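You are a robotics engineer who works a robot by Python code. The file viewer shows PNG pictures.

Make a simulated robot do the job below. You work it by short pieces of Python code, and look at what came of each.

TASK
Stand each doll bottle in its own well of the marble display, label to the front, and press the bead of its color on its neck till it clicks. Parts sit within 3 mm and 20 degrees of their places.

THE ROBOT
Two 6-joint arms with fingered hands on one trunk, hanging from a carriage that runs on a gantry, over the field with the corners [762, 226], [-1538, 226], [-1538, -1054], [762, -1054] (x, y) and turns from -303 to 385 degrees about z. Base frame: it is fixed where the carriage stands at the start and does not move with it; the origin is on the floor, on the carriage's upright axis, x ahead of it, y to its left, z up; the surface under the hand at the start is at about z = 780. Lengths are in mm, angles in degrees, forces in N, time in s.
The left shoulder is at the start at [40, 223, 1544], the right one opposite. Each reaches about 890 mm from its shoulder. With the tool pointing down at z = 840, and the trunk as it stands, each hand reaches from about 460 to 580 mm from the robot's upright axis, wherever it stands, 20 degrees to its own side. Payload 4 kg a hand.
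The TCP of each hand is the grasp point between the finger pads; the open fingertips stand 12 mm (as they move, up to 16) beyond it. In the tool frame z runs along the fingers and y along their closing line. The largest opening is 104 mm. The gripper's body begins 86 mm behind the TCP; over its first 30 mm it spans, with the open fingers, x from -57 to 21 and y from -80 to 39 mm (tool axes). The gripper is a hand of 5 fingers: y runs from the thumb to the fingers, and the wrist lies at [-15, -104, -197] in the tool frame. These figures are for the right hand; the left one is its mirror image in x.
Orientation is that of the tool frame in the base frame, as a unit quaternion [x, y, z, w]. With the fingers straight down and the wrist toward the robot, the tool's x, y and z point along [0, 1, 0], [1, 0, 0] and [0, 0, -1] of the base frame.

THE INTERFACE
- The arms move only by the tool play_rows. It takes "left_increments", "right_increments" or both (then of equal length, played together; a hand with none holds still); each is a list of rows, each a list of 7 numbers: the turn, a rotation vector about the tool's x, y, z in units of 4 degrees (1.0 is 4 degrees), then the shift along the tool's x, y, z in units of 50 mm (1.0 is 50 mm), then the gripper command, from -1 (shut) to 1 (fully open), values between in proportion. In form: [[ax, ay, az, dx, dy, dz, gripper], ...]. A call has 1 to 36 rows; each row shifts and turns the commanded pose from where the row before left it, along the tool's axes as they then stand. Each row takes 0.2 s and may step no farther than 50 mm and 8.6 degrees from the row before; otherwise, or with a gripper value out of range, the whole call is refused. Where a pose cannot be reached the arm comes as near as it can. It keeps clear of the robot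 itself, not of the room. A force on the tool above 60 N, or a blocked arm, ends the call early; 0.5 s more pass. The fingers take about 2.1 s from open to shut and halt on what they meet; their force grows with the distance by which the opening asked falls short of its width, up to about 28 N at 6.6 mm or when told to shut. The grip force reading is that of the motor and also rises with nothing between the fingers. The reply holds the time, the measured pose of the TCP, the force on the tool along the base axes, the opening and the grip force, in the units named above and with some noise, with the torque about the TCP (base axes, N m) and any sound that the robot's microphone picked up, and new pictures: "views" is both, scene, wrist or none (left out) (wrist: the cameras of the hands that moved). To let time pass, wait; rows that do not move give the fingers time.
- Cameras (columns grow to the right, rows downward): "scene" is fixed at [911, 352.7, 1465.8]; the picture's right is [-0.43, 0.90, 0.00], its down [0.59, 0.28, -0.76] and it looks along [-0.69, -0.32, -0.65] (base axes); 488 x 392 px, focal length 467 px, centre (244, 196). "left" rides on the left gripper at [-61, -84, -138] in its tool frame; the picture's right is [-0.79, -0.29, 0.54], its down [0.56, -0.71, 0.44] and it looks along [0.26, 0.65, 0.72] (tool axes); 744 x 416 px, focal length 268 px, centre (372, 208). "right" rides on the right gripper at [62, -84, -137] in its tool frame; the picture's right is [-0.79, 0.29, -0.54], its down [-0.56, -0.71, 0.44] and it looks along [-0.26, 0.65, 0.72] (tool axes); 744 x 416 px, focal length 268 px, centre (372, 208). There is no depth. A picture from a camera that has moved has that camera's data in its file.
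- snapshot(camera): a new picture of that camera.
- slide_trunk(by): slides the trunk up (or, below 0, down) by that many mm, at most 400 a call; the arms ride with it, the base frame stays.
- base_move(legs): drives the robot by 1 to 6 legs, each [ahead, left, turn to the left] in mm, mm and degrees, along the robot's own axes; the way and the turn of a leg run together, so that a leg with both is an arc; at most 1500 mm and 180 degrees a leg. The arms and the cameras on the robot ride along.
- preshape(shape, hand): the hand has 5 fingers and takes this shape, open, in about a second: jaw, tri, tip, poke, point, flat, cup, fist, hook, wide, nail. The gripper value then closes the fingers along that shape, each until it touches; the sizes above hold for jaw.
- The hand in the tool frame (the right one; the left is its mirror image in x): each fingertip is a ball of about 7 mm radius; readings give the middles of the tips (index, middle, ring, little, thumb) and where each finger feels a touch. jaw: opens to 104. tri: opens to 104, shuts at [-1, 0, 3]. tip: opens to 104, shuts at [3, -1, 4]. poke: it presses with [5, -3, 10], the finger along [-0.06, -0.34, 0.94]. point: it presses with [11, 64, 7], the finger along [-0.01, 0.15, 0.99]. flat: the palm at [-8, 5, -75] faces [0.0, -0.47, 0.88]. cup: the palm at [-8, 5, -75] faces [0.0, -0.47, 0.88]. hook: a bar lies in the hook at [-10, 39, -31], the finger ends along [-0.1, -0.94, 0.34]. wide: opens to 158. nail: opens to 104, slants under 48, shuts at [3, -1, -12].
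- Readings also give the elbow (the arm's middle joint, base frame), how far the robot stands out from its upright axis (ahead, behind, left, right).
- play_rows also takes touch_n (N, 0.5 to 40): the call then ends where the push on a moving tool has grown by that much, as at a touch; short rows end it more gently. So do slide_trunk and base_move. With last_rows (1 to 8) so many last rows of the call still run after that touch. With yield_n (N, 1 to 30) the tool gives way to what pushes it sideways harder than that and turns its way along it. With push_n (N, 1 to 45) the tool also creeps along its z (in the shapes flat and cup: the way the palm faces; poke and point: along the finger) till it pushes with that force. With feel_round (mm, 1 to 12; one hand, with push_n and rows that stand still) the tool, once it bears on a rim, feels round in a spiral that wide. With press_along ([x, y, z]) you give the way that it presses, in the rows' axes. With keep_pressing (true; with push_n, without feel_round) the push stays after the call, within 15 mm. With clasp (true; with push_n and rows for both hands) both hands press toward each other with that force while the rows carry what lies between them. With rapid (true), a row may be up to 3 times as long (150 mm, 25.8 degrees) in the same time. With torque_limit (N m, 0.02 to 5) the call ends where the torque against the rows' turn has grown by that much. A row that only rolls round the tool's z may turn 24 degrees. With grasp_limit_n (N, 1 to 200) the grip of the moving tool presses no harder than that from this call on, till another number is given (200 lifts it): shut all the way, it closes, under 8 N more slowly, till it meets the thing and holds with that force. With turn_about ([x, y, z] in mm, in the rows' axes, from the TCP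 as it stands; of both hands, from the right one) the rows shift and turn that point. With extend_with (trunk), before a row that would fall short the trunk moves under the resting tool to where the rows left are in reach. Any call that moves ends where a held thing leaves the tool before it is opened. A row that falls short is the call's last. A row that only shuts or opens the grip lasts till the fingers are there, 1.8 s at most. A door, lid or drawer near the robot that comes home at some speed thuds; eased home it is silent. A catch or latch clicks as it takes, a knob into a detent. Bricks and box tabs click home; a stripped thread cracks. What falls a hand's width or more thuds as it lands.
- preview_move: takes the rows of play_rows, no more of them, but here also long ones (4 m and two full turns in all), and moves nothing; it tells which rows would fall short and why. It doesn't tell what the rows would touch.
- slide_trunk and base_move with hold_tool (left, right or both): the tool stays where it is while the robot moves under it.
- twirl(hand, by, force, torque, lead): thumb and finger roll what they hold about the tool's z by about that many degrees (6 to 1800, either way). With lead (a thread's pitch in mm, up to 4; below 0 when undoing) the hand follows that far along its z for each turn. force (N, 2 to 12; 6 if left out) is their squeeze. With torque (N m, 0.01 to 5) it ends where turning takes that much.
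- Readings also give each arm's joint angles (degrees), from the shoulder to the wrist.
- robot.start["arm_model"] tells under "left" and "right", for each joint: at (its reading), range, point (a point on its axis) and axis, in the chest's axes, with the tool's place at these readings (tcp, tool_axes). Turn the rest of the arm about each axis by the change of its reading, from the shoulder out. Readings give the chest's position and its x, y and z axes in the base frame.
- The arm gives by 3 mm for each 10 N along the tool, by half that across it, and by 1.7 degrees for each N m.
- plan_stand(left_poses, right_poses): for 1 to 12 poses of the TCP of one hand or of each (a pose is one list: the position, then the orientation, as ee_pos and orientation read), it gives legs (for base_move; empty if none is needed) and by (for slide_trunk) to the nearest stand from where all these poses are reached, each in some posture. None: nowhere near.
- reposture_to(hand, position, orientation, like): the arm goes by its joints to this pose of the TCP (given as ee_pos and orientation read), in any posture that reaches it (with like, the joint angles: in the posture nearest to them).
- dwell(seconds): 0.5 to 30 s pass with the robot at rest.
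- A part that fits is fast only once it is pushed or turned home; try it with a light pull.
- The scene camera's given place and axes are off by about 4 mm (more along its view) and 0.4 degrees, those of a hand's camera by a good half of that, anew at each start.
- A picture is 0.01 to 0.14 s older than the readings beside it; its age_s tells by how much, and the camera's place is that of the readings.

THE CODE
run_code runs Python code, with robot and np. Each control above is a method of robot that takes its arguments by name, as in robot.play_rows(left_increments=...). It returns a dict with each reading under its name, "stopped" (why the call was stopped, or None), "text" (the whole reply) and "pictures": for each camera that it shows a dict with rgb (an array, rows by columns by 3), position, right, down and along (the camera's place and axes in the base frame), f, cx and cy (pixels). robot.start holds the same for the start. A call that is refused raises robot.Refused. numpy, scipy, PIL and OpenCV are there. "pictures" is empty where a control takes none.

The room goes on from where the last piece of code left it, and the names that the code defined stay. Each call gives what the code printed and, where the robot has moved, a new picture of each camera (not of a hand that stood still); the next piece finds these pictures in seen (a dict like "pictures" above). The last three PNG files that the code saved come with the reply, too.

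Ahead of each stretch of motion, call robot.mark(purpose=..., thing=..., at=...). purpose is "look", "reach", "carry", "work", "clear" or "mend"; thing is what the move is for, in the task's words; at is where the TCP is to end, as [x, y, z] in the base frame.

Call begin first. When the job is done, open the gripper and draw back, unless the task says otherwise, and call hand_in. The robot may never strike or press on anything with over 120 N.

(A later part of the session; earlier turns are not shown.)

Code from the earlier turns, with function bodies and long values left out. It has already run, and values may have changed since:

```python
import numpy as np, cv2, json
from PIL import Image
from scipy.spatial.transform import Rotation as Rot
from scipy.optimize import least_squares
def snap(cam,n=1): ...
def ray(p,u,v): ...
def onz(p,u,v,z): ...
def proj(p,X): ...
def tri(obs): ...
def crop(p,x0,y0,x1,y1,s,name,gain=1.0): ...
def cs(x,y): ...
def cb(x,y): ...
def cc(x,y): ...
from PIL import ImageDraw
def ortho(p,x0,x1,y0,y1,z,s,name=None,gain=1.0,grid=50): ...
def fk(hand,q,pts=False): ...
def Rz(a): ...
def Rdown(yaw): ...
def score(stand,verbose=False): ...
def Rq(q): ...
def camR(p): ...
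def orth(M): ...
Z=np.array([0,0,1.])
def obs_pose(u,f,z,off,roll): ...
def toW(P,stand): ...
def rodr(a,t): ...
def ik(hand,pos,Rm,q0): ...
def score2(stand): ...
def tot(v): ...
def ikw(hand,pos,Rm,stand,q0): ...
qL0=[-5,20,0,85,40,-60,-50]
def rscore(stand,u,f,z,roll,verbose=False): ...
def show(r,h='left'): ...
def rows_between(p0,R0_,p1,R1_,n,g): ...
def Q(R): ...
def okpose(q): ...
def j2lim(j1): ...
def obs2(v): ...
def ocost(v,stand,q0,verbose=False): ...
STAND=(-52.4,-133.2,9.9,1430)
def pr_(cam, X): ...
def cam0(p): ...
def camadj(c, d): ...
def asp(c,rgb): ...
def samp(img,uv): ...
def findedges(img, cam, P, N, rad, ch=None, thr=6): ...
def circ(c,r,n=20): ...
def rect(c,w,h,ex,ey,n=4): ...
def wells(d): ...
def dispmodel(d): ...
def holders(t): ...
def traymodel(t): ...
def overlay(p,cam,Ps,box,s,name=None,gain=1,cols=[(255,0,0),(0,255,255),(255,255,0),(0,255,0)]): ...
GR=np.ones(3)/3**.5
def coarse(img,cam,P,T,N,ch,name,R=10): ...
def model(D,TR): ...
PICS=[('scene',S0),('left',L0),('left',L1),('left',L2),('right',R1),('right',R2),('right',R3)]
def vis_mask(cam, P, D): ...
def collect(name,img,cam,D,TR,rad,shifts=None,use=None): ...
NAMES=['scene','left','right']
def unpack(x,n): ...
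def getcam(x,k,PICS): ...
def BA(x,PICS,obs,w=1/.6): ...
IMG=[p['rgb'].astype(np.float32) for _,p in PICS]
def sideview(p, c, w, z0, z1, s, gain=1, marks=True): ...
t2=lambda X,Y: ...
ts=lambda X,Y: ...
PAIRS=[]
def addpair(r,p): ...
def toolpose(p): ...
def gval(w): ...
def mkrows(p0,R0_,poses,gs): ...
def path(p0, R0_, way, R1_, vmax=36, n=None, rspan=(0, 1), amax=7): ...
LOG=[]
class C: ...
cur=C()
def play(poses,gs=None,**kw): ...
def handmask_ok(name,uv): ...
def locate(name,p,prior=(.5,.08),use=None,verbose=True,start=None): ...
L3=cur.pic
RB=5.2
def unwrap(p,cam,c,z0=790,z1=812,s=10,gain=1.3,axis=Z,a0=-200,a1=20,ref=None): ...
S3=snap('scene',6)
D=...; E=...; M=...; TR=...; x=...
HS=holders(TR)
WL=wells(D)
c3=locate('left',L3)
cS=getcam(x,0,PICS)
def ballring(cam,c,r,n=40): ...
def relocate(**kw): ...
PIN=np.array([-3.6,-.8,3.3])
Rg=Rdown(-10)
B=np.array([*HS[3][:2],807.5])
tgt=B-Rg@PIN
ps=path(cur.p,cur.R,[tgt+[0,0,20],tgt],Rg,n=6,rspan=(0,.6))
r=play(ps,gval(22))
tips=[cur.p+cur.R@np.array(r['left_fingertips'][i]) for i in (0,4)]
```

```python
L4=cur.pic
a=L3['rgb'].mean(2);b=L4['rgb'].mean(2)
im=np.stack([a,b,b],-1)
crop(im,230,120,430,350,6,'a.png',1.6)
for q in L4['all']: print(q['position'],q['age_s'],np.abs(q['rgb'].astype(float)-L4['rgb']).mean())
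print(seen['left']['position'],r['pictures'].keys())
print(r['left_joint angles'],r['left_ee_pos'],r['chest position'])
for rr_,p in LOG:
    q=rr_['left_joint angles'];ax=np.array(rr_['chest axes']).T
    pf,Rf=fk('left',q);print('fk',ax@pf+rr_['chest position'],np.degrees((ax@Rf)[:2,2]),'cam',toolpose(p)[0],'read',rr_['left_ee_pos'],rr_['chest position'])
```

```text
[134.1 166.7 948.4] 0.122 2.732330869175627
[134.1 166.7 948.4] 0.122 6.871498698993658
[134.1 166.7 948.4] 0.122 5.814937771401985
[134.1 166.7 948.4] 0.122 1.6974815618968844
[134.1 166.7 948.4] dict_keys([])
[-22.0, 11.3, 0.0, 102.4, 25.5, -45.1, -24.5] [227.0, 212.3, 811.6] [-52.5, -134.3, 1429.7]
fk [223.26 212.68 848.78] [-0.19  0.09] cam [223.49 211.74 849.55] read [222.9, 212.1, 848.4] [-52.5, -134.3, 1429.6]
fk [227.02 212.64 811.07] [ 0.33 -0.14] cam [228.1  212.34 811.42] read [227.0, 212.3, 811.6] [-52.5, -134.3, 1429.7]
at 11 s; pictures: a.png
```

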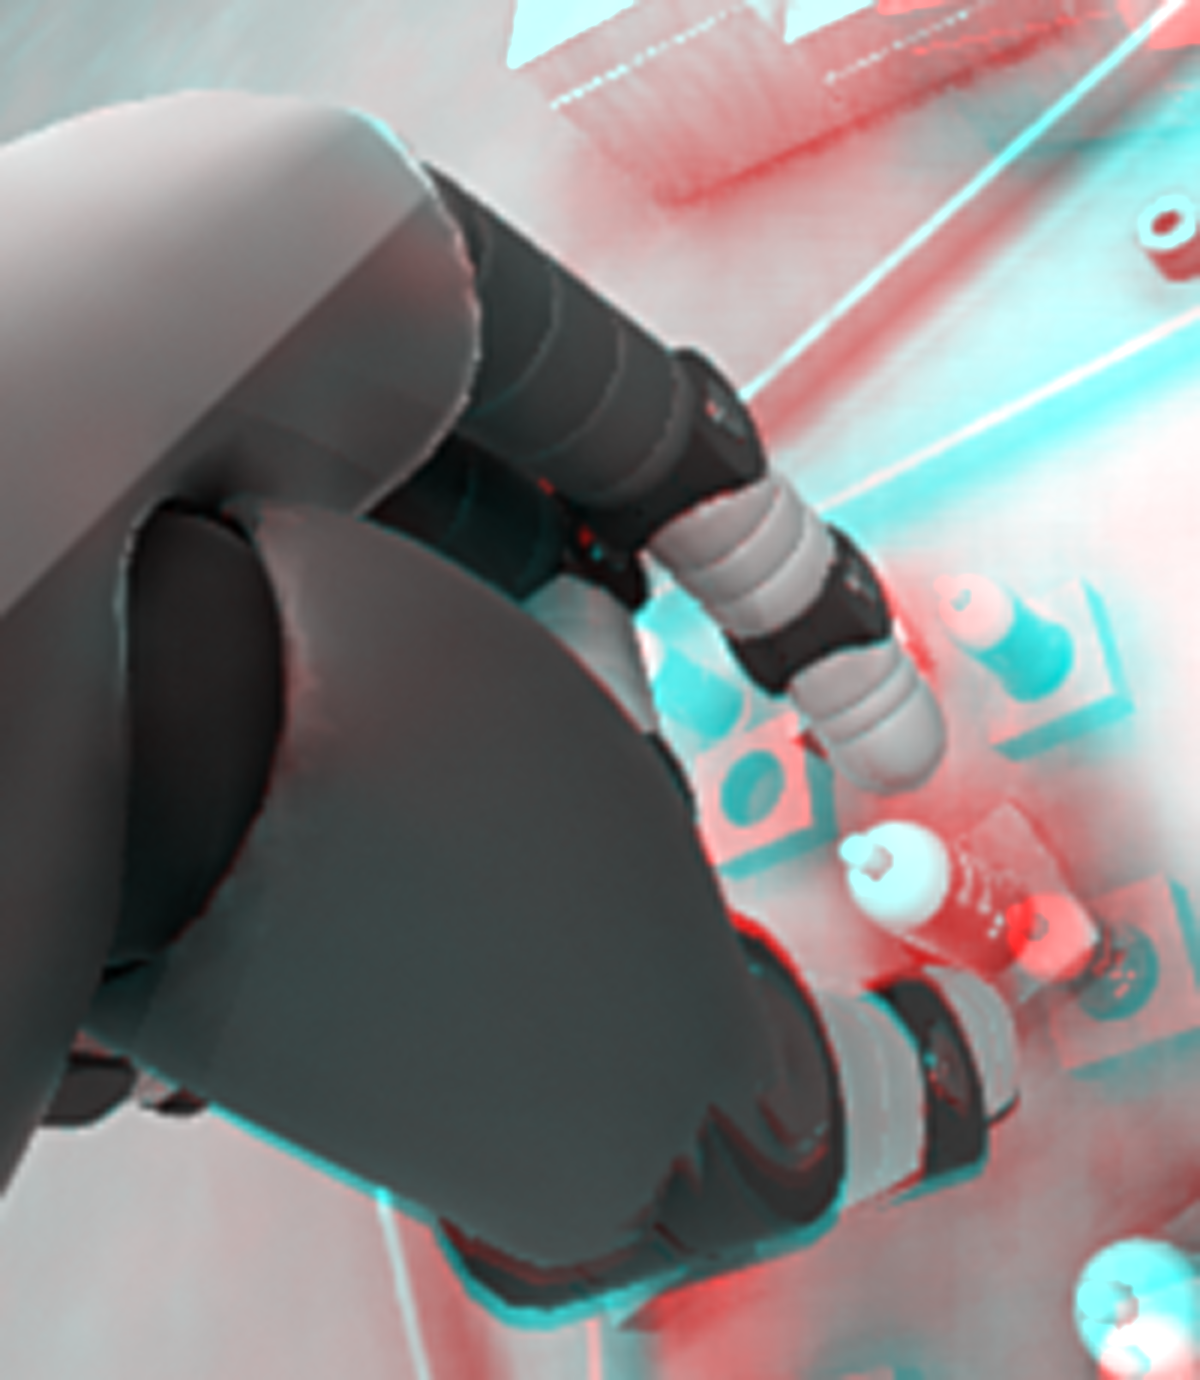

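```python
CMD=[]
def shift(d,n=2,gs=None,**kw):
    p0=cur.p.copy()
    ps=[(cur.p+np.array(d)*(i+1)/n,cur.R) for i in range(n)]
    r=play(ps,gs,**kw);relocate();print('moved',cur.p-p0,'asked',np.array(d))
    return r
def look(box=(335,200,435,330),s=7,name='a.png',extra=[]):
    tips=[cur.p+cur.R@np.array(cur.r['left_fingertips'][i]) for i in (0,4)]
    return overlay(cur.pic,cur.cam,[np.vstack([ballring(cur.cam,t,7) for t in tips])]+extra,box,s,name,1.3)
r=shift(tgt-cur.p,2,gval(17));print('true err',cur.p-tgt)
look();
```

```text
t 11.8 stop: None | pos [225.13 211.93 810.77] err [-0.41 -0.23 -0.03] yaw -9.9 zax [ 0.35 -0.02] F [-0.6, -0.2, 0.6] w 15.7 g 0.1 tips [-7.1, 13.9, 4.6] [-0.2, -13.3, 1.5]
    ["left joints allow a turn about the tool's z of: [130.0, -190.0]"]
locate left 337 med 0.16 d [ 0.29 -0.12  0.7  -0.02 -0.02 -0.06] tipshift [ 0.39 -0.14 -0.61]
moved [-2.45  0.14 -1.28] asked [-2.43  0.5  -0.64]
true err [-0.03 -0.36 -0.65]
at 12 s; pictures: scene, left, a.png
```

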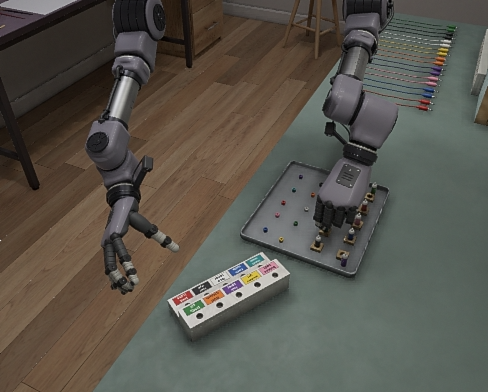

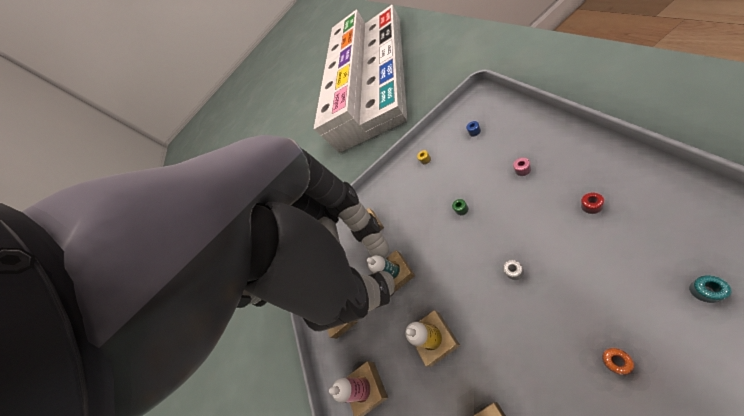

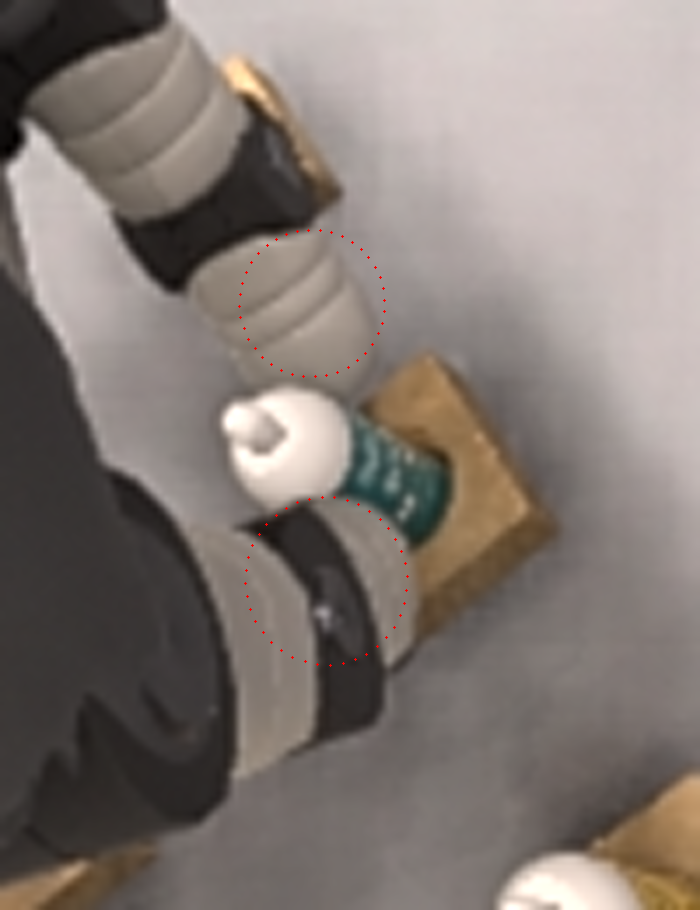

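```python
L5=cur.pic
r=shift([0,0,0],1,-1,grasp_limit_n=5)
print(r['text'])
def bottlemodel(b,ax=Z,cam=None):
    # outline points of a bottle whose bottom centre is b
    d=cam[0]-b;e=np.cross(ax,d);e/=np.linalg.norm(e);e2=np.cross(ax,e)
    o=[b+ax*h+sg*RB*e for h in np.arange(0,25,2.) for sg in (-1,1)]
    a=np.arange(24)*np.pi/12
    for h,rr in [(0,RB),(23.3,RB),(34,1.2)]: o+=list(b+ax*h+rr*(np.cos(a)[:,None]*e+np.sin(a)[:,None]*e2))
    return np.array(o)
look(s=9,extra=[bottlemodel(np.array([*HS[3][:2],786.3]),Z,cur.cam)]);
```

```text
t 12.9 stop: None | pos [225.37 211.58 811.08] err [-0.14 -0.22  0.93] yaw -9.9 zax [ 0.38 -0.05] F [0.0, -0.8, 1.7] w 3.8 g 3.8 tips [-5.9, 9.2, 5.3] [-0.1, -10.6, 2.9]
    ['left_mean force: [0.31, -0.28, 0.28]', 'left_touch: [[-3.6, 5.8, 4.8], -, -, -, [-0.4, -5.0, 3.2]]', 'right_mean force: [0.08, 0.07, 0.11]', "left joints allow a turn about the tool's z of: [130.0, -190.0]"]
locate left 338 med 0.15 d [ 0.48 -0.01  0.11 -0.04 -0.01 -0.04] tipshift [-0.21 -0.26 -0.36]
moved [-0.35 -0.48  0.56] asked [0 0 0]
clock: 12.9
left_ee_pos: [224.8, 211.7, 810.8]
left_orientation: [0.765, 0.644, 0.003, 0.004]
left_contact_force: [0.0, -0.8, 1.7]
left_mean force: [0.31, -0.28, 0.28]
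left_torque: [0.01, -0.04, 0.01]
left_grip_width: 3.8
left_grasp_force: 3.8
left_shape: tip
left_fingertips: [[-5.9, 9.2, 5.3], [9.9, -4.4, -51.3], [26.4, -7.1, -59.4], [41.9, -9.9, -65.2], [-0.1, -10.6, 2.9]]
left_touch: [[-3.6, 5.8, 4.8], -, -, -, [-0.4, -5.0, 3.2]]
left_joint angles: [-22.4, 11.4, 0.0, 102.6, 25.5, -44.8, -24.5]
left_elbow: [-161.8, 141.1, 1106.2]
right_ee_pos: [470.0, -39.1, 817.4]
right_orientation: [0.624, 0.611, 0.406, -0.268]
right_contact_force: [-0.4, -0.6, 0.1]
right_mean force: [0.08, 0.07, 0.11]
right_torque: [-0.02, -0.02, 0.0]
right_grip_width: 103.8
right_grasp_force: 0.0
right_shape: jaw
right_fingertips: [[11.1, 58.3, 3.0], [-9.6, 60.0, 4.0], [-31.8, 59.4, -0.1], [-56.0, 54.7, -17.9], [-0.4, -58.7, 2.7]]
right_joint angles: [9.5, -9.2, 0.0, 56.2, 88.3, -22.6, -45.0]
right_elbow: [99.3, -277.8, 1100.4]
left joints allow a turn about the tool's z of: [130.0, -190.0]
trunk travel left (down, up): [-683.0, 117.0]
robot x, y, heading: [-58.3, -133.0, 10.1]
stands out: [599.0, 119.0, 389.0, 287.0]
chest position: [-52.4, -134.3, 1429.7]
chest axes: [[0.9851, 0.1721, 0.0001], [-0.1721, 0.9851, 0.0], [-0.0001, 0.0, 1.0]]
at 13 s; pictures: scene, left, a.png
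```

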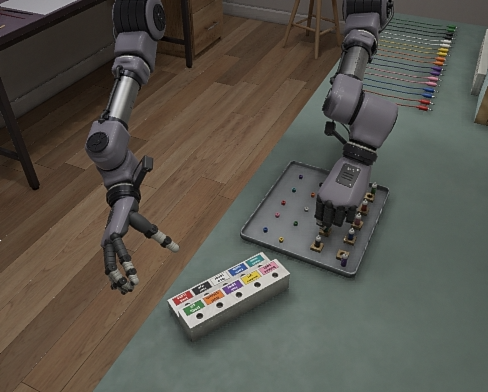

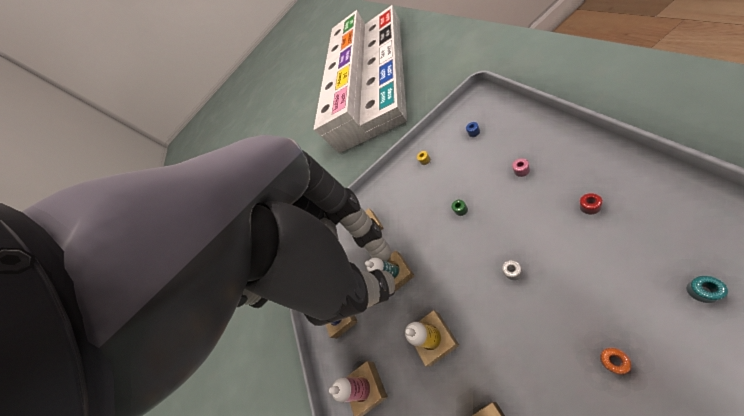

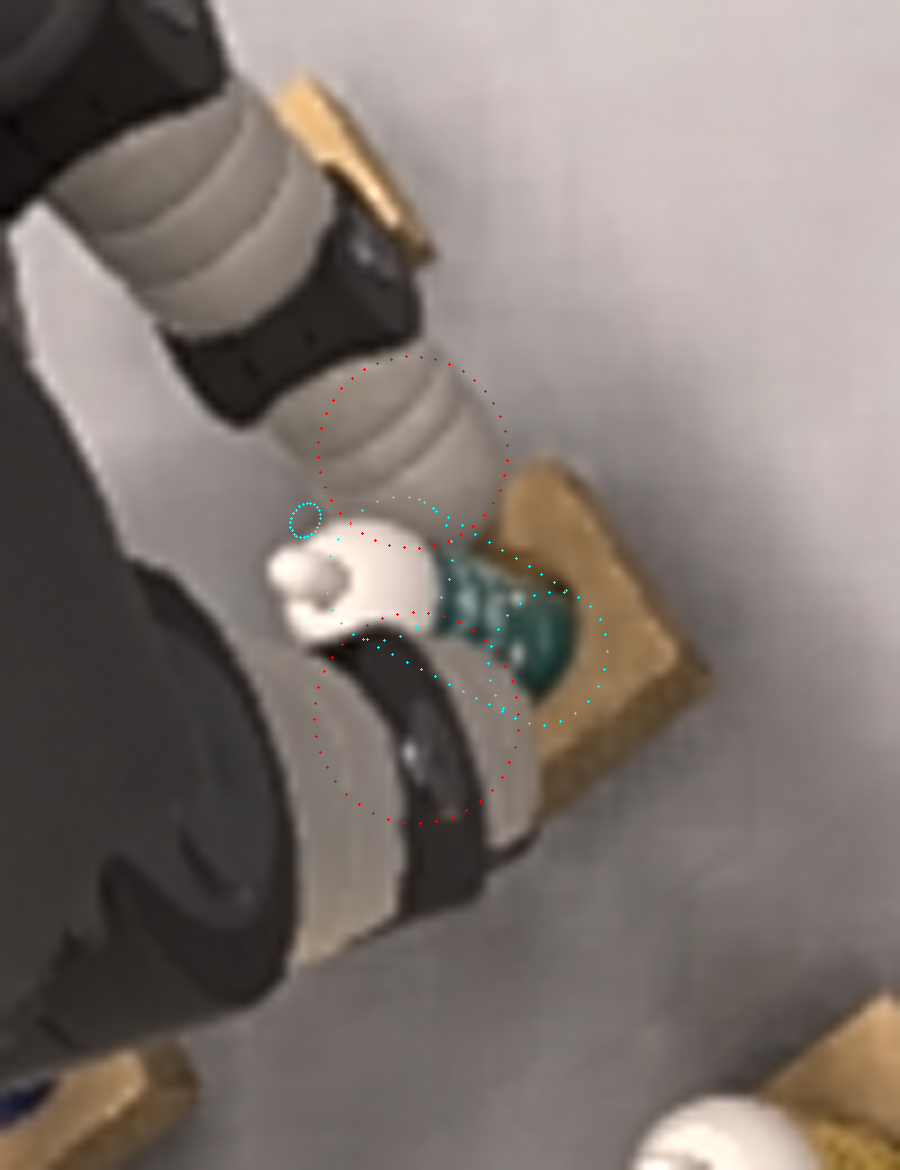

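```python
L6=cur.pic
def zz(box,s,X,Y): return (box[0]+(X+.5)/s-.5,box[1]+(Y+.5)/s-.5)
bx=(335,200)
n4=onz(asp(L4['cam'],None),*zz(bx,9,333,550),820.3);n5=onz(asp(L5['cam'],None),*zz(bx,7,237,413),820.3);n6=onz(asp(L6['cam'],None),*zz(bx,9,289,570),820.1)
print(n4,n5,n6,HS[3])
b0=np.array([*HS[3][:2],786.8]);ax=n6-n5+[0,0,34];ax/=np.linalg.norm(ax);print(ax,np.degrees(np.arccos(ax[2])))
held=C();held.b=cur.R.T@(b0-cur.p);held.a=cur.R.T@ax;print(held.b,held.a,held.b+held.a*21)
Image.fromarray(np.hstack([sideview(asp(L4['cam'],L4['rgb']),HS[i],12,775,835,14,1.2) for i in (3,2,7)])).save('b.png')
look(s=9,extra=[bottlemodel(b0,ax,cur.cam)]);
def align(a,b):
    v=np.cross(a,b);s=np.linalg.norm(v)
    return Rot.from_rotvec(v/(s+1e-12)*np.arctan2(s,a@b)).as_matrix()
def holdpose(bot,yaw,held):
    R=Rdown(yaw);R=align(R@held.a,Z)@R
    return np.array(bot)-R@held.b,R
pt,Rt=holdpose(WL[0]+[0,0,9],-20,held);print(pt,np.degrees(Rt[:2,2]),ikw('left',pt,Rt,STAND,qL0))
```

```text
[224.16 208.67 820.3 ] [223.45 209.44 820.3 ] [222.13 211.54 820.1 ] [224.13 208.75 792.73]
[-0.04  0.06  1.  ] 4.205529889437606
[-2.71 -0.74 23.91] [ 0.05 -0.04 -1.  ] [-1.56 -1.63  2.96]
[380.78 134.15 836.24] [-1.23  3.78] (array([  2.11,  -6.31,   0.  ,  87.28,  10.18, -58.43, -35.4 ]), np.float64(0.06829390711797897), np.float64(16.69281015084266))
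at 13 s; pictures: b.png, a.png
```

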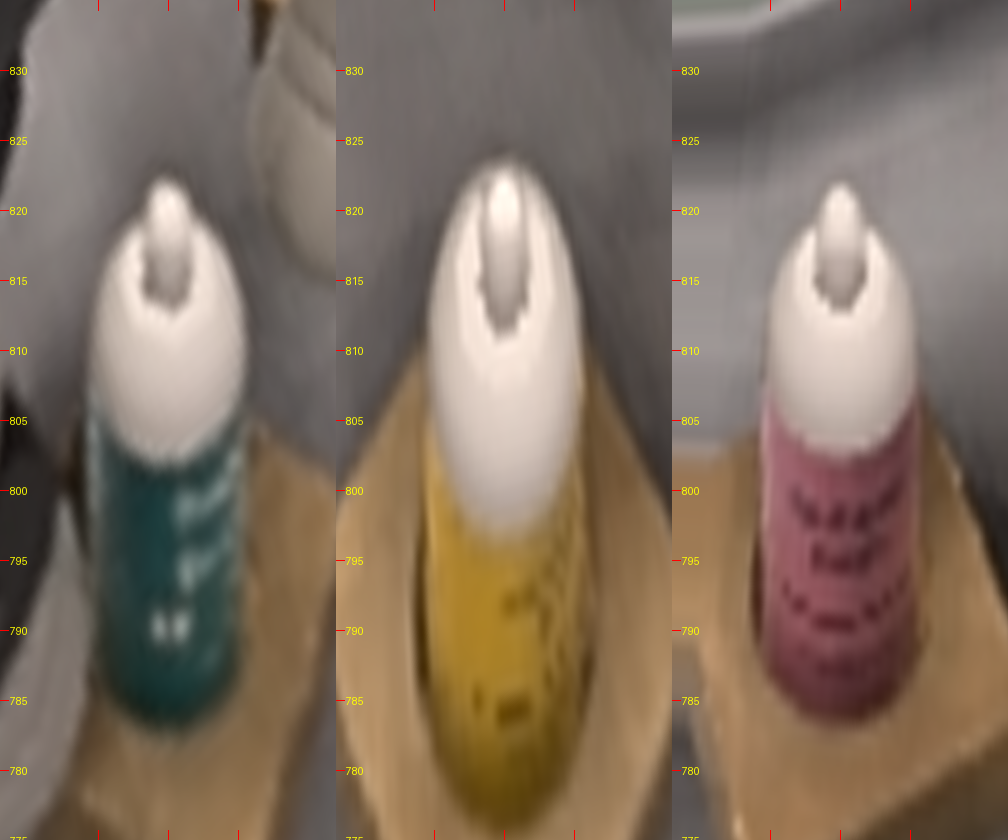

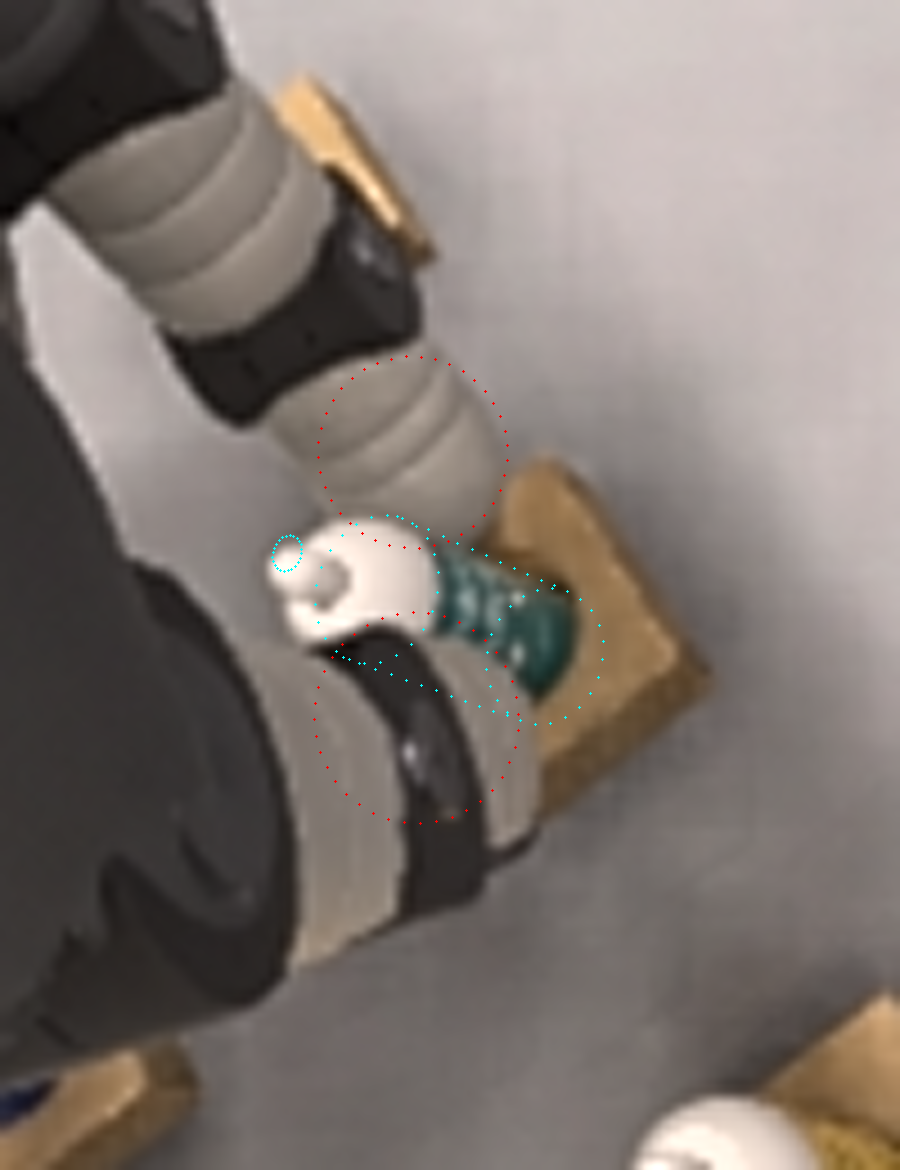

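```python
ax=n6-b0;ax/=np.linalg.norm(ax);held.a=cur.R.T@ax
pt,Rt=holdpose(WL[0]+[0,0,9],-20,held)
p0=cur.p.copy()
way=[p0+[0,0,25],p0+[8,-4,46],[(p0[0]+pt[0])/2,(p0[1]+pt[1])/2,864],pt+[-8,0,16],pt]
ps=path(cur.p,cur.R,[np.array(w) for w in way],Rt,vmax=30,rspan=(.15,.85))
for p_,R_ in ps: print(p_,end=' ')
print(robot.preview_move(left_increments=mkrows(cur.p,cur.R,ps,[-1]*len(ps)))['text'].split('\n')[0])
robot.mark(purpose='carry',thing='teal doll bottle to its well',at=(pt-[0,0,19]).tolist())
r=play(ps,-1);relocate();print('true err',cur.p-pt)
RP=snap('right',6);cR=locate('right',RP)
bb=cur.p+cur.R@held.b;aa=cur.R@held.a
look(s=8,extra=[bottlemodel(bb,aa,cur.cam)])
uv=pr_(cR,bb+aa*15).astype(int);box=(max(uv[0]-60,0),uv[1]-60,uv[0]+70,min(uv[1]+60,416))
overlay(RP,cR,[bottlemodel(bb,aa,cR)],box,9,'b.png',1.2);
```

```text
[225.17 211.31 815.19] [225.17 211.31 827.57] [227.02 210.39 846.01] [242.22 202.85 859.32] [265.92 191.23 862.46] [291.09 178.67 863.83] [315.76 165.1  863.67] [337.95 150.61 861.61] [357.73 138.67 857.83] [374.21 133.56 851.43] [379.68 133.56 840.43] [381.18 133.56 836.21] every row is in reach
t 15.7 stop: None | pos [381.23 133.   835.88] err [ 0.05 -0.56 -0.33] yaw -20.0 zax [-2.49  4.83] F [0.0, 0.8, 0.1] w 5.2 g 4.7 tips [-5.8, 9.3, 4.6] [1.2, -11.0, 3.1]
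    ['left_touch: [[-4.3, 4.4, 5.0], -, -, -, [-0.4, -5.0, 2.8]]', "left joints allow a turn about the tool's z of: [110.0, -10.0]"]
locate left 95 med 0.1 d [ 0.24 -0.92  0.19  0.08  0.03  0.  ] tipshift [ 0.55 -1.11  0.05]
true err [ 0.6  -1.67 -0.28]
locate right 263 med 0.11 d [ 0.08  0.34  0.28  0.02  0.01 -0.  ] tipshift [ 0.1   0.05 -0.4 ]
at 16 s; pictures: scene, left, a.png, b.png
```

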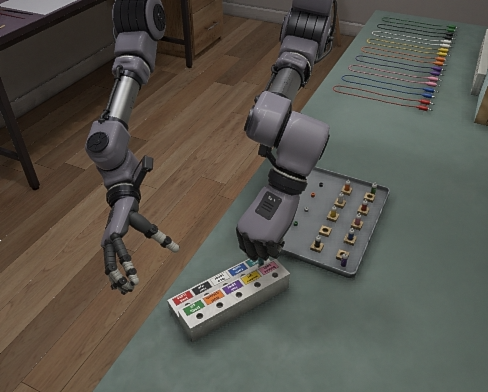

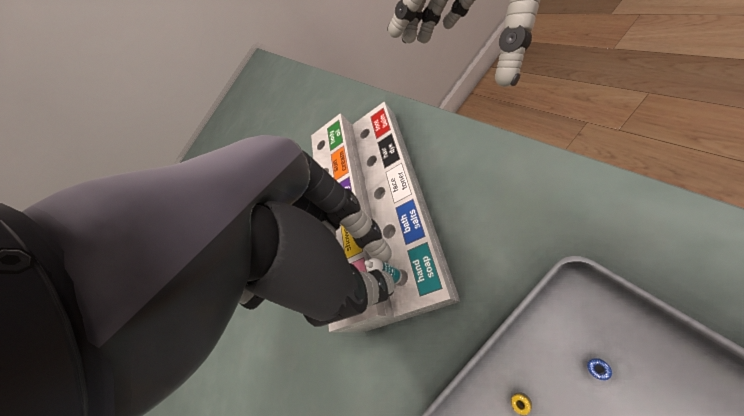

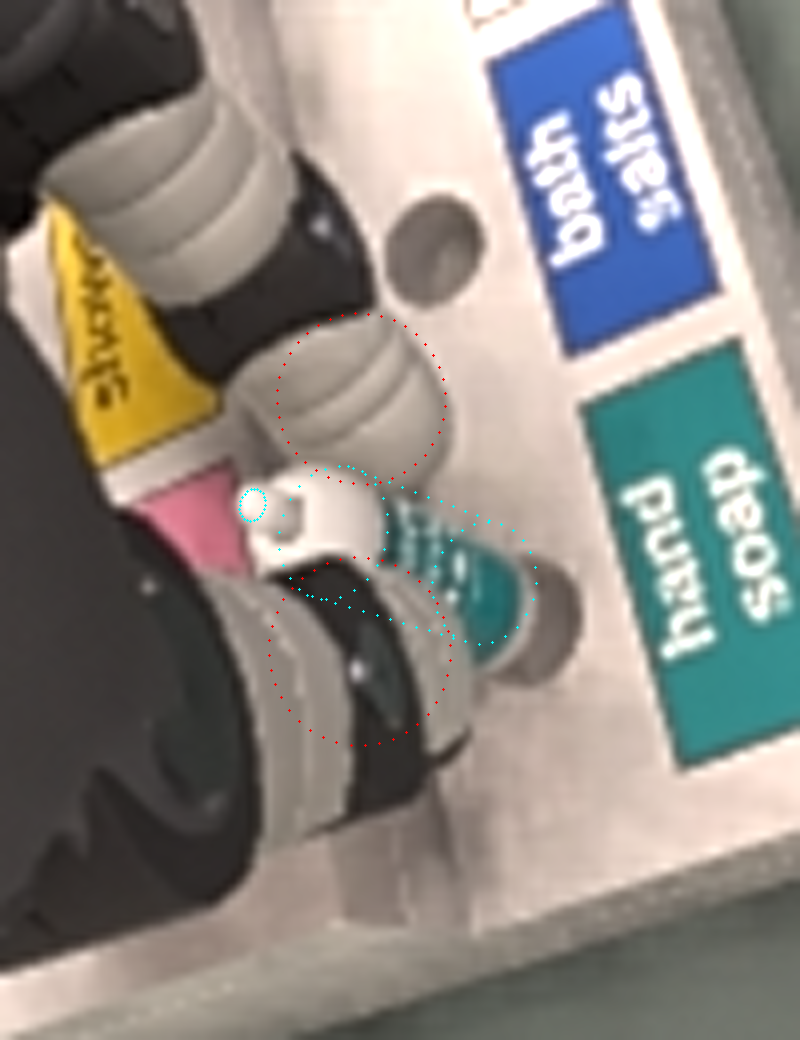

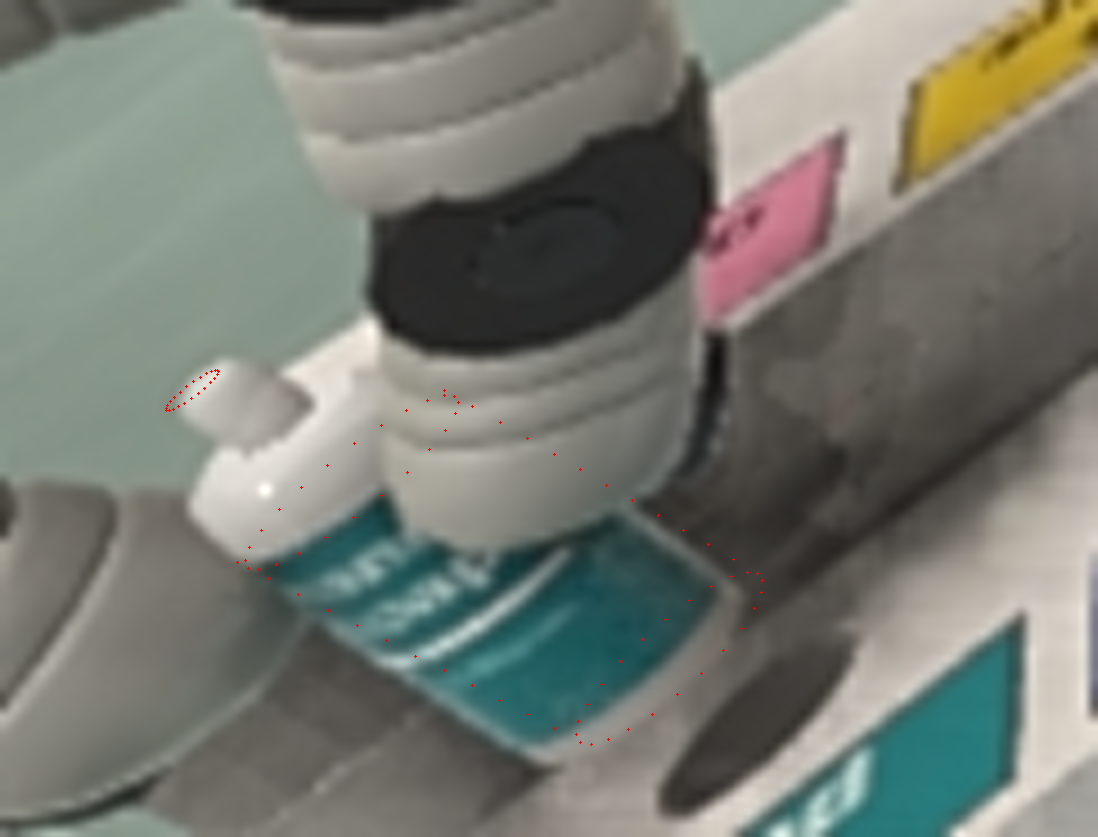

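```python
RP0=RP;LH0=cur.pic
print(bb,aa,WL[0])
Image.fromarray(np.hstack([sideview(asp(cR,RP['rgb']),WL[0],20,795,860,16,1.2),sideview(asp(cur.cam,cur.pic['rgb']),WL[0],20,795,860,16,1.2)])).save('a.png')
v=cR[0]-WL[0];print(np.degrees(np.arctan2(v[1],v[0])),np.degrees(np.arctan2(v[2],np.hypot(v[0],v[1]))))
```

```text
[379.13 131.6  812.  ] [0.01 0.01 1.  ] [378.65 133.44 803.26]
-94.29540583509856 26.27266815966971
at 16 s; pictures: a.png
```

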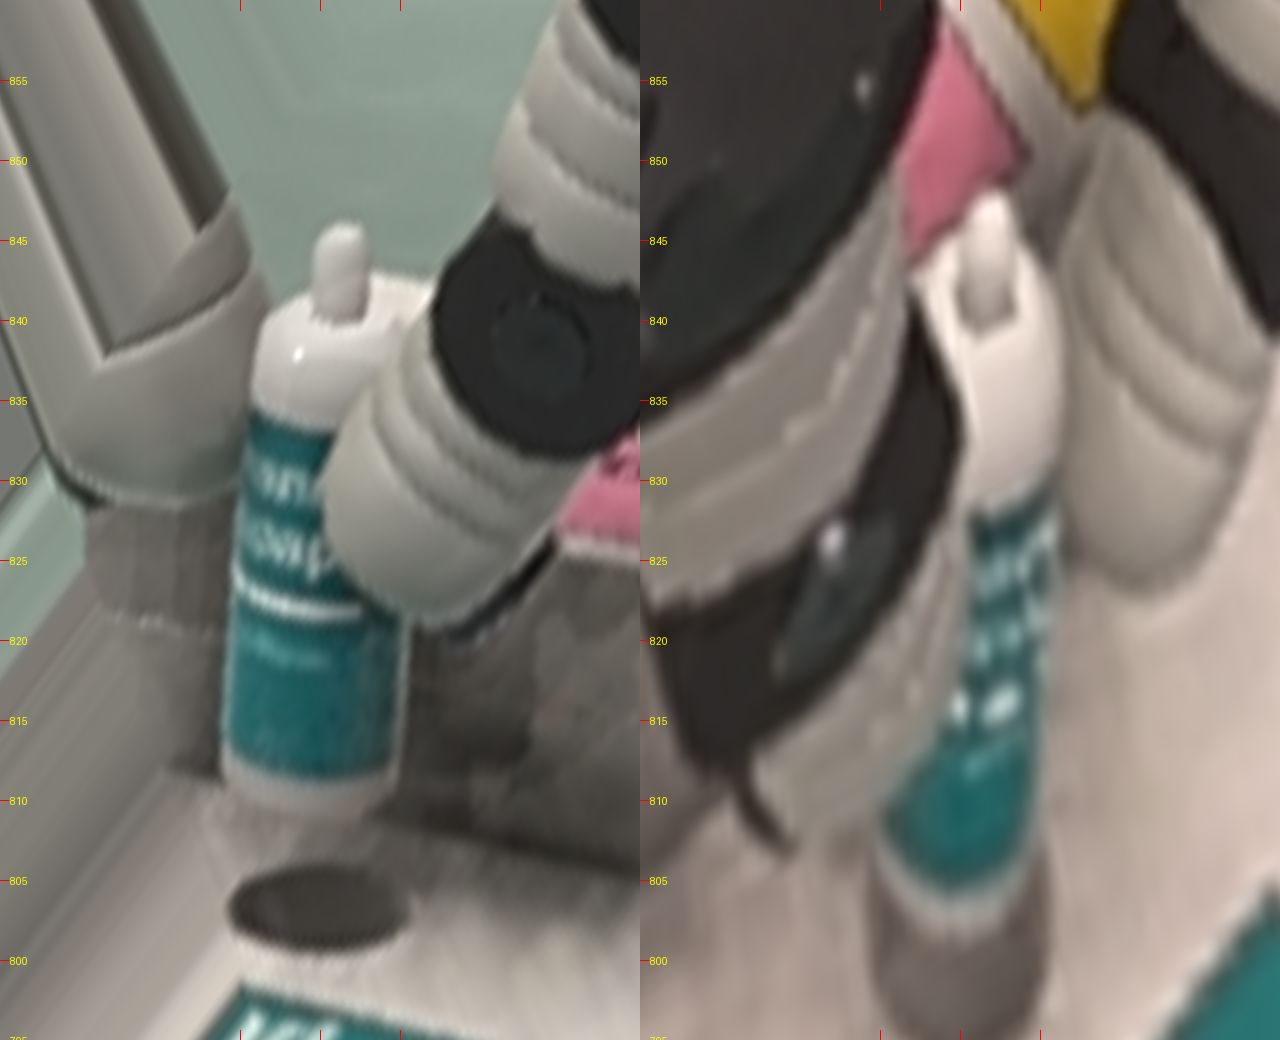

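```python
def capsules(p,R):
    return [(p+R@np.array(a,float),p+R@np.array(b,float),r) for a,b,r in [((-5.5,7.5,5.5),(-7.5,22,-13),7.3),((-7.5,22,-13),(-10,38,-45),9),((0,-12,2.5),(1,-22,-15),8.7),((1,-22,-15),(0,-45,-55),11)]]
def occluded(X,cpos,caps,margin=.6):
    d=cpos-X;d/=np.linalg.norm(d,axis=1,keepdims=True);o=np.zeros(len(X),bool)
    for a,b,r in caps:
        for s in np.linspace(0,1,9):
            c=a+(b-a)*s;t=((c-X)*d).sum(1);dist=np.linalg.norm(c-X-t[:,None]*d,axis=1)
            o|=(dist<r+margin)&(t>-1)
    return o
SH=dict(r=5.45,h1=2.0,h2=24.3,rn=1.7,hn=34.3,hs=27)
def bottlepts(b,ax,cam,sh):
    d=cam[0]-b;e=np.cross(ax,d);e/=np.linalg.norm(e);f=np.cross(e,ax);P=[];T=[];N=[];K=[]
    for h in np.linspace(3,26,20):
        for sg in (-1,1): P.append(b+ax*h+sg*sh['r']*e);T.append(ax);N.append(sg*e);K.append(0)
    for k,h,sg in [(1,sh['h1'],-1),(2,sh['h2'],1)]:
        for a in np.radians(np.linspace(-65,65,14)):
            n=np.cos(a)*f+np.sin(a)*e;P.append(b+ax*h+sh['r']*n);T.append(np.cross(ax,n));N.append(sg*ax);K.append(k)
    for h in np.linspace(30.5,33,4):
        for sg in (-1,1): P.append(b+ax*h+sg*sh['rn']*e);T.append(ax);N.append(sg*e);K.append(3)
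    return np.array(P),np.array(T),np.array(N),np.array(K)
def axof(t): 
    a=np.array([np.tan(np.radians(t[0])),np.tan(np.radians(t[1])),1]);return a/np.linalg.norm(a)
def fitbottle(views,b,ax,caps,free=False,sig=(2,2,1.5,5,5),rads=(4,2.5,1.75,1.5),verbose=True):
    v0=np.r_[b,np.degrees(np.arctan(ax[:2]/ax[2]))];v=v0.copy();sh=dict(SH)
    if free: v=np.r_[v,sh['r'],sh['h2'],sh['rn']]
    def shp(v): return dict(sh,r=v[5],h2=v[6],rn=v[7]) if free else sh
    for rad in rads:
        ob=[]
        for p,cam in views:
            P,T,N,K=bottlepts(v[:3],axof(v[3:5]),cam,shp(v));img=p['rgb'].astype(np.float32)
            uv,n,ok,bb_=findedges(img,cam,(P,T),N,rad,None,thr=12)
            ok&=~occluded(P,cam[0],caps);ob.append((uv,n,ok))
        def f(v):
            res=[(v[:5]-v0)/sig]
            for (p,cam),(uv,n,ok) in zip(views,ob):
                P=bottlepts(v[:3],axof(v[3:5]),cam,shp(v))[0];e=((pr_(cam,P)-uv)*n).sum(1)[ok];c=(rad*.3)**2
                res.append(np.sign(e)*np.sqrt(c*np.log1p(e*e/c))/.5)
            return np.concatenate(res)
        s=least_squares(f,v);v=s.x
    sd=np.sqrt(np.diag(np.linalg.inv(s.jac.T@s.jac)))
    if verbose: print('bottle',v,'sd',sd,'n',[int(o[2].sum()) for o in ob])
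    return v,ob
def showfit(views,v,ob,name='a.png',well=None,s=16,sh=None,z0=None):
    b=v[:3];ax=axof(v[3:5]);ims=[];z0=b[2]-16 if z0 is None else z0;z1=z0+58;w=16
    for (p,cam),(uv,n,ok) in zip(views,ob):
        pp=asp(cam,p['rgb']);im=Image.fromarray(sideview(pp,b,w,z0,z1,s,1.2));dr=ImageDraw.Draw(im)
        d=cam[0]-b;d[2]=0;d/=np.linalg.norm(d);e=np.cross(Z,d)
        def put(UV,col):
            for u_,v_ in UV:
                o,dd=ray(pp,u_,v_);X=o+dd*((b-o)@d)/(dd@d);a=((X-b)@e+w)*s;c=(z1-X[2])*s;dr.ellipse([a-1.5,c-1.5,a+1.5,c+1.5],fill=col)
        put(pr_(cam,bottlepts(b,ax,cam,sh or SH)[0]),(255,0,0));put(uv[ok],(0,255,0))
        if well is not None: put(pr_(cam,circ(well,D[7],24)[0]),(0,255,255))
        ims.append(np.array(im))
    Image.fromarray(np.hstack(ims)).save(name)
views=[(RP,cR),(cur.pic,cur.cam)];caps=capsules(cur.p,cur.R)
v,ob=fitbottle(views,np.array([378.2,133,812.]),axof([3.5,0]),caps,free=True)
showfit(views,v,ob,well=WL[0],sh=dict(SH,r=v[5],h2=v[6],rn=v[7]))
```

```text
bottle [378.09 134.44 811.77   3.45  -2.92   5.74  23.75   1.81] sd [0.08 0.21 0.11 0.23 0.53 0.06 0.19 0.08] n [43, 34]
at 16 s; pictures: a.png
```

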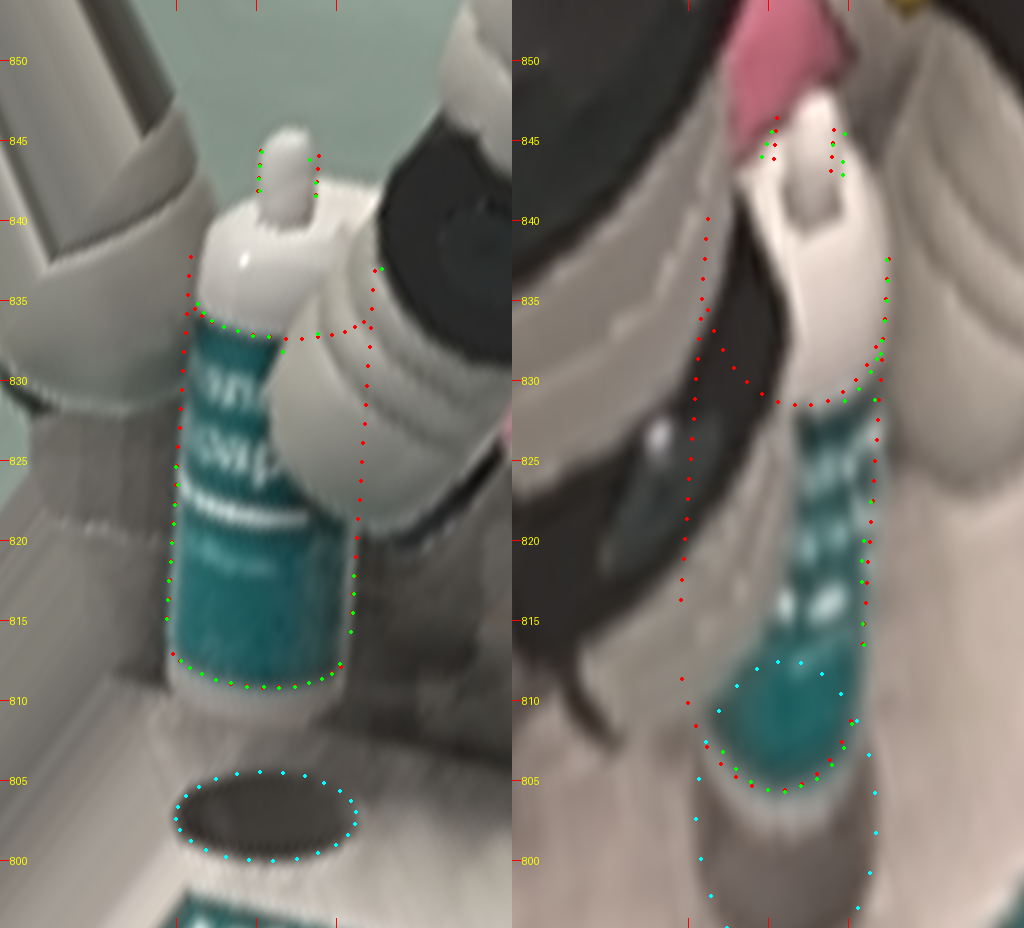

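```python
SH=dict(r=5.5,rs=5.74,h1=2.0,h2=23.8,rn=1.8,hb=28.7,rb=1.8)
def bottlepts(b,ax,cam,sh):
    d=cam[0]-b;e=np.cross(ax,d);e/=np.linalg.norm(e);f=np.cross(e,ax);P=[];T=[];N=[];K=[]
    for h in np.linspace(3,26,20):
        for sg in (-1,1): P.append(b+ax*h+sg*sh['rs']*e);T.append(ax);N.append(sg*e);K.append(0)
    for k,h,sg in [(1,sh['h1'],-1),(2,sh['h2'],1)]:
        for a in np.radians(np.linspace(-62,62,16)):
            n=np.cos(a)*f+np.sin(a)*e;P.append(b+ax*h+sh['r']*n);T.append(np.cross(ax,n));N.append(sg*ax);K.append(k)
    for h in np.linspace(30.3,32.5,4):
        for sg in (-1,1): P.append(b+ax*h+sg*sh['rn']*e);T.append(ax);N.append(sg*e);K.append(3)
    for a in np.radians(np.linspace(-90,90,10)):
        n=np.cos(a)*f+np.sin(a)*e;P.append(b+ax*sh['hb']+sh['rb']*n);T.append(np.cross(Z,n));N.append(n);K.append(4)
    return np.array(P),np.array(T),np.array(N),np.array(K)
def fitbottle(views,b,ax,caps,free=[],sig=(2,2,1.5,5,5),rads=(3,2,1.5,1.25),verbose=True,thr=10):
    v0=np.r_[b,np.degrees(np.arctan(ax[:2]/ax[2]))];v=np.r_[v0,[SH[k] for k in free]]
    def shp(v): return dict(SH,**dict(zip(free,v[5:])))
    for rad in rads:
        ob=[]
        for p,cam in views:
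            P,T,N,K=bottlepts(v[:3],axof(v[3:5]),cam,shp(v));img=p['rgb'].astype(np.float32)
            uv,n,ok,bb_=findedges(img,cam,(P,T),N,rad,None,thr=thr)
            uv2,n2,ok2,_=findedges(img,cam,(P,T),N,rad,np.tile(GR,(len(P),1)),thr=thr*.7)
            m=K==4;uv[m]=uv2[m];ok[m]=ok2[m]
            ok&=~occluded(P,cam[0],caps,.3)
            for k in (0,3):
                i=np.where(K==k)[0];both=ok[i[::2]]&ok[i[1::2]];ok[i[::2]]=both;ok[i[1::2]]=both
            if (cam[0][2]-b[2])>np.linalg.norm((cam[0]-b)[:2]): ok&=(K!=3)
            ob.append((uv,n,ok))
        def f(v):
            res=[(v[:5]-v0)/sig,(v[5:]-[SH[k] for k in free])/.5]
            for (p,cam),(uv,n,ok) in zip(views,ob):
                P=bottlepts(v[:3],axof(v[3:5]),cam,shp(v))[0];e=((pr_(cam,P)-uv)*n).sum(1)[ok];c=(rad*.3)**2
                res.append(np.sign(e)*np.sqrt(c*np.log1p(e*e/c))/.4)
            return np.concatenate(res)
        s=least_squares(f,v);v=s.x
    sd=np.sqrt(np.diag(np.linalg.inv(s.jac.T@s.jac)))
    if verbose: print('bottle',v,'sd',sd[:5],'n',[int(o[2].sum()) for o in ob])
    return v,ob,shp(v)
v,ob,sh=fitbottle(views,np.array([378.1,134.2,811.8]),axof([3.5,-4]),caps,free=['rs','h2','hb','rb','rn','r'])
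showfit(views,v,ob,well=WL[0],sh=sh)
def unwrap2(p,cam,b,ax,s=14,gain=1.3,a0=-220,a1=10):
    an=np.radians(np.arange(a0,a1,np.degrees(1/s/5.5)));hh=np.arange(26,0,-1/s)
    Nn=np.stack([np.cos(an),np.sin(an),0*an],1)@align(Z,ax).T
    X=b+5.5*Nn[None]+(hh[:,None]*ax)[:,None]
    im=samp(p['rgb'].astype(np.float32)*gain,pr_(cam,X))
    im[:,Nn@(cam[0]-b)<0]*=.2
    im=Image.fromarray(np.clip(im,0,255).astype(np.uint8));dr=ImageDraw.Draw(im)
    for a in range(-210,a1,30):
        u=np.radians(a-a0)*5.5*s;dr.line([(u,0),(u,8)],fill=(255,0,0));dr.text((u-10,9),str(a),fill=(255,0,0));dr.line([(u,16.3*s),(u,17*s)],fill=(255,0,0))
    return np.array(im)
Image.fromarray(np.hstack([unwrap2(p,c,v[:3],axof(v[3:5]),18) for p,c in views]+[unwrap2(L4,L4['cam'],np.array([*HS[3][:2],786.8]),Z,18)])).save('b.png')
# check on the untouched bottle in its holder
vv,oo,_=fitbottle([(L4,L4['cam'])],np.array([*HS[3][:2],786.8]),Z,[],sig=(.01,.01,2,.01,.01),free=['hb']);print(HS[3])
```

```text
bottle [378.07 133.98 811.92   3.24  -3.33   5.75  23.84  28.97   1.77   1.79   5.56] sd [0.07 0.26 0.11 0.16 0.53] n [53, 27]
bottle [224.13 208.75 786.22  -0.     0.    29.  ] sd [0.01 0.01 0.13 0.01 0.01] n [55]
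[224.13 208.75 792.73]
at 16 s; pictures: a.png, b.png
```

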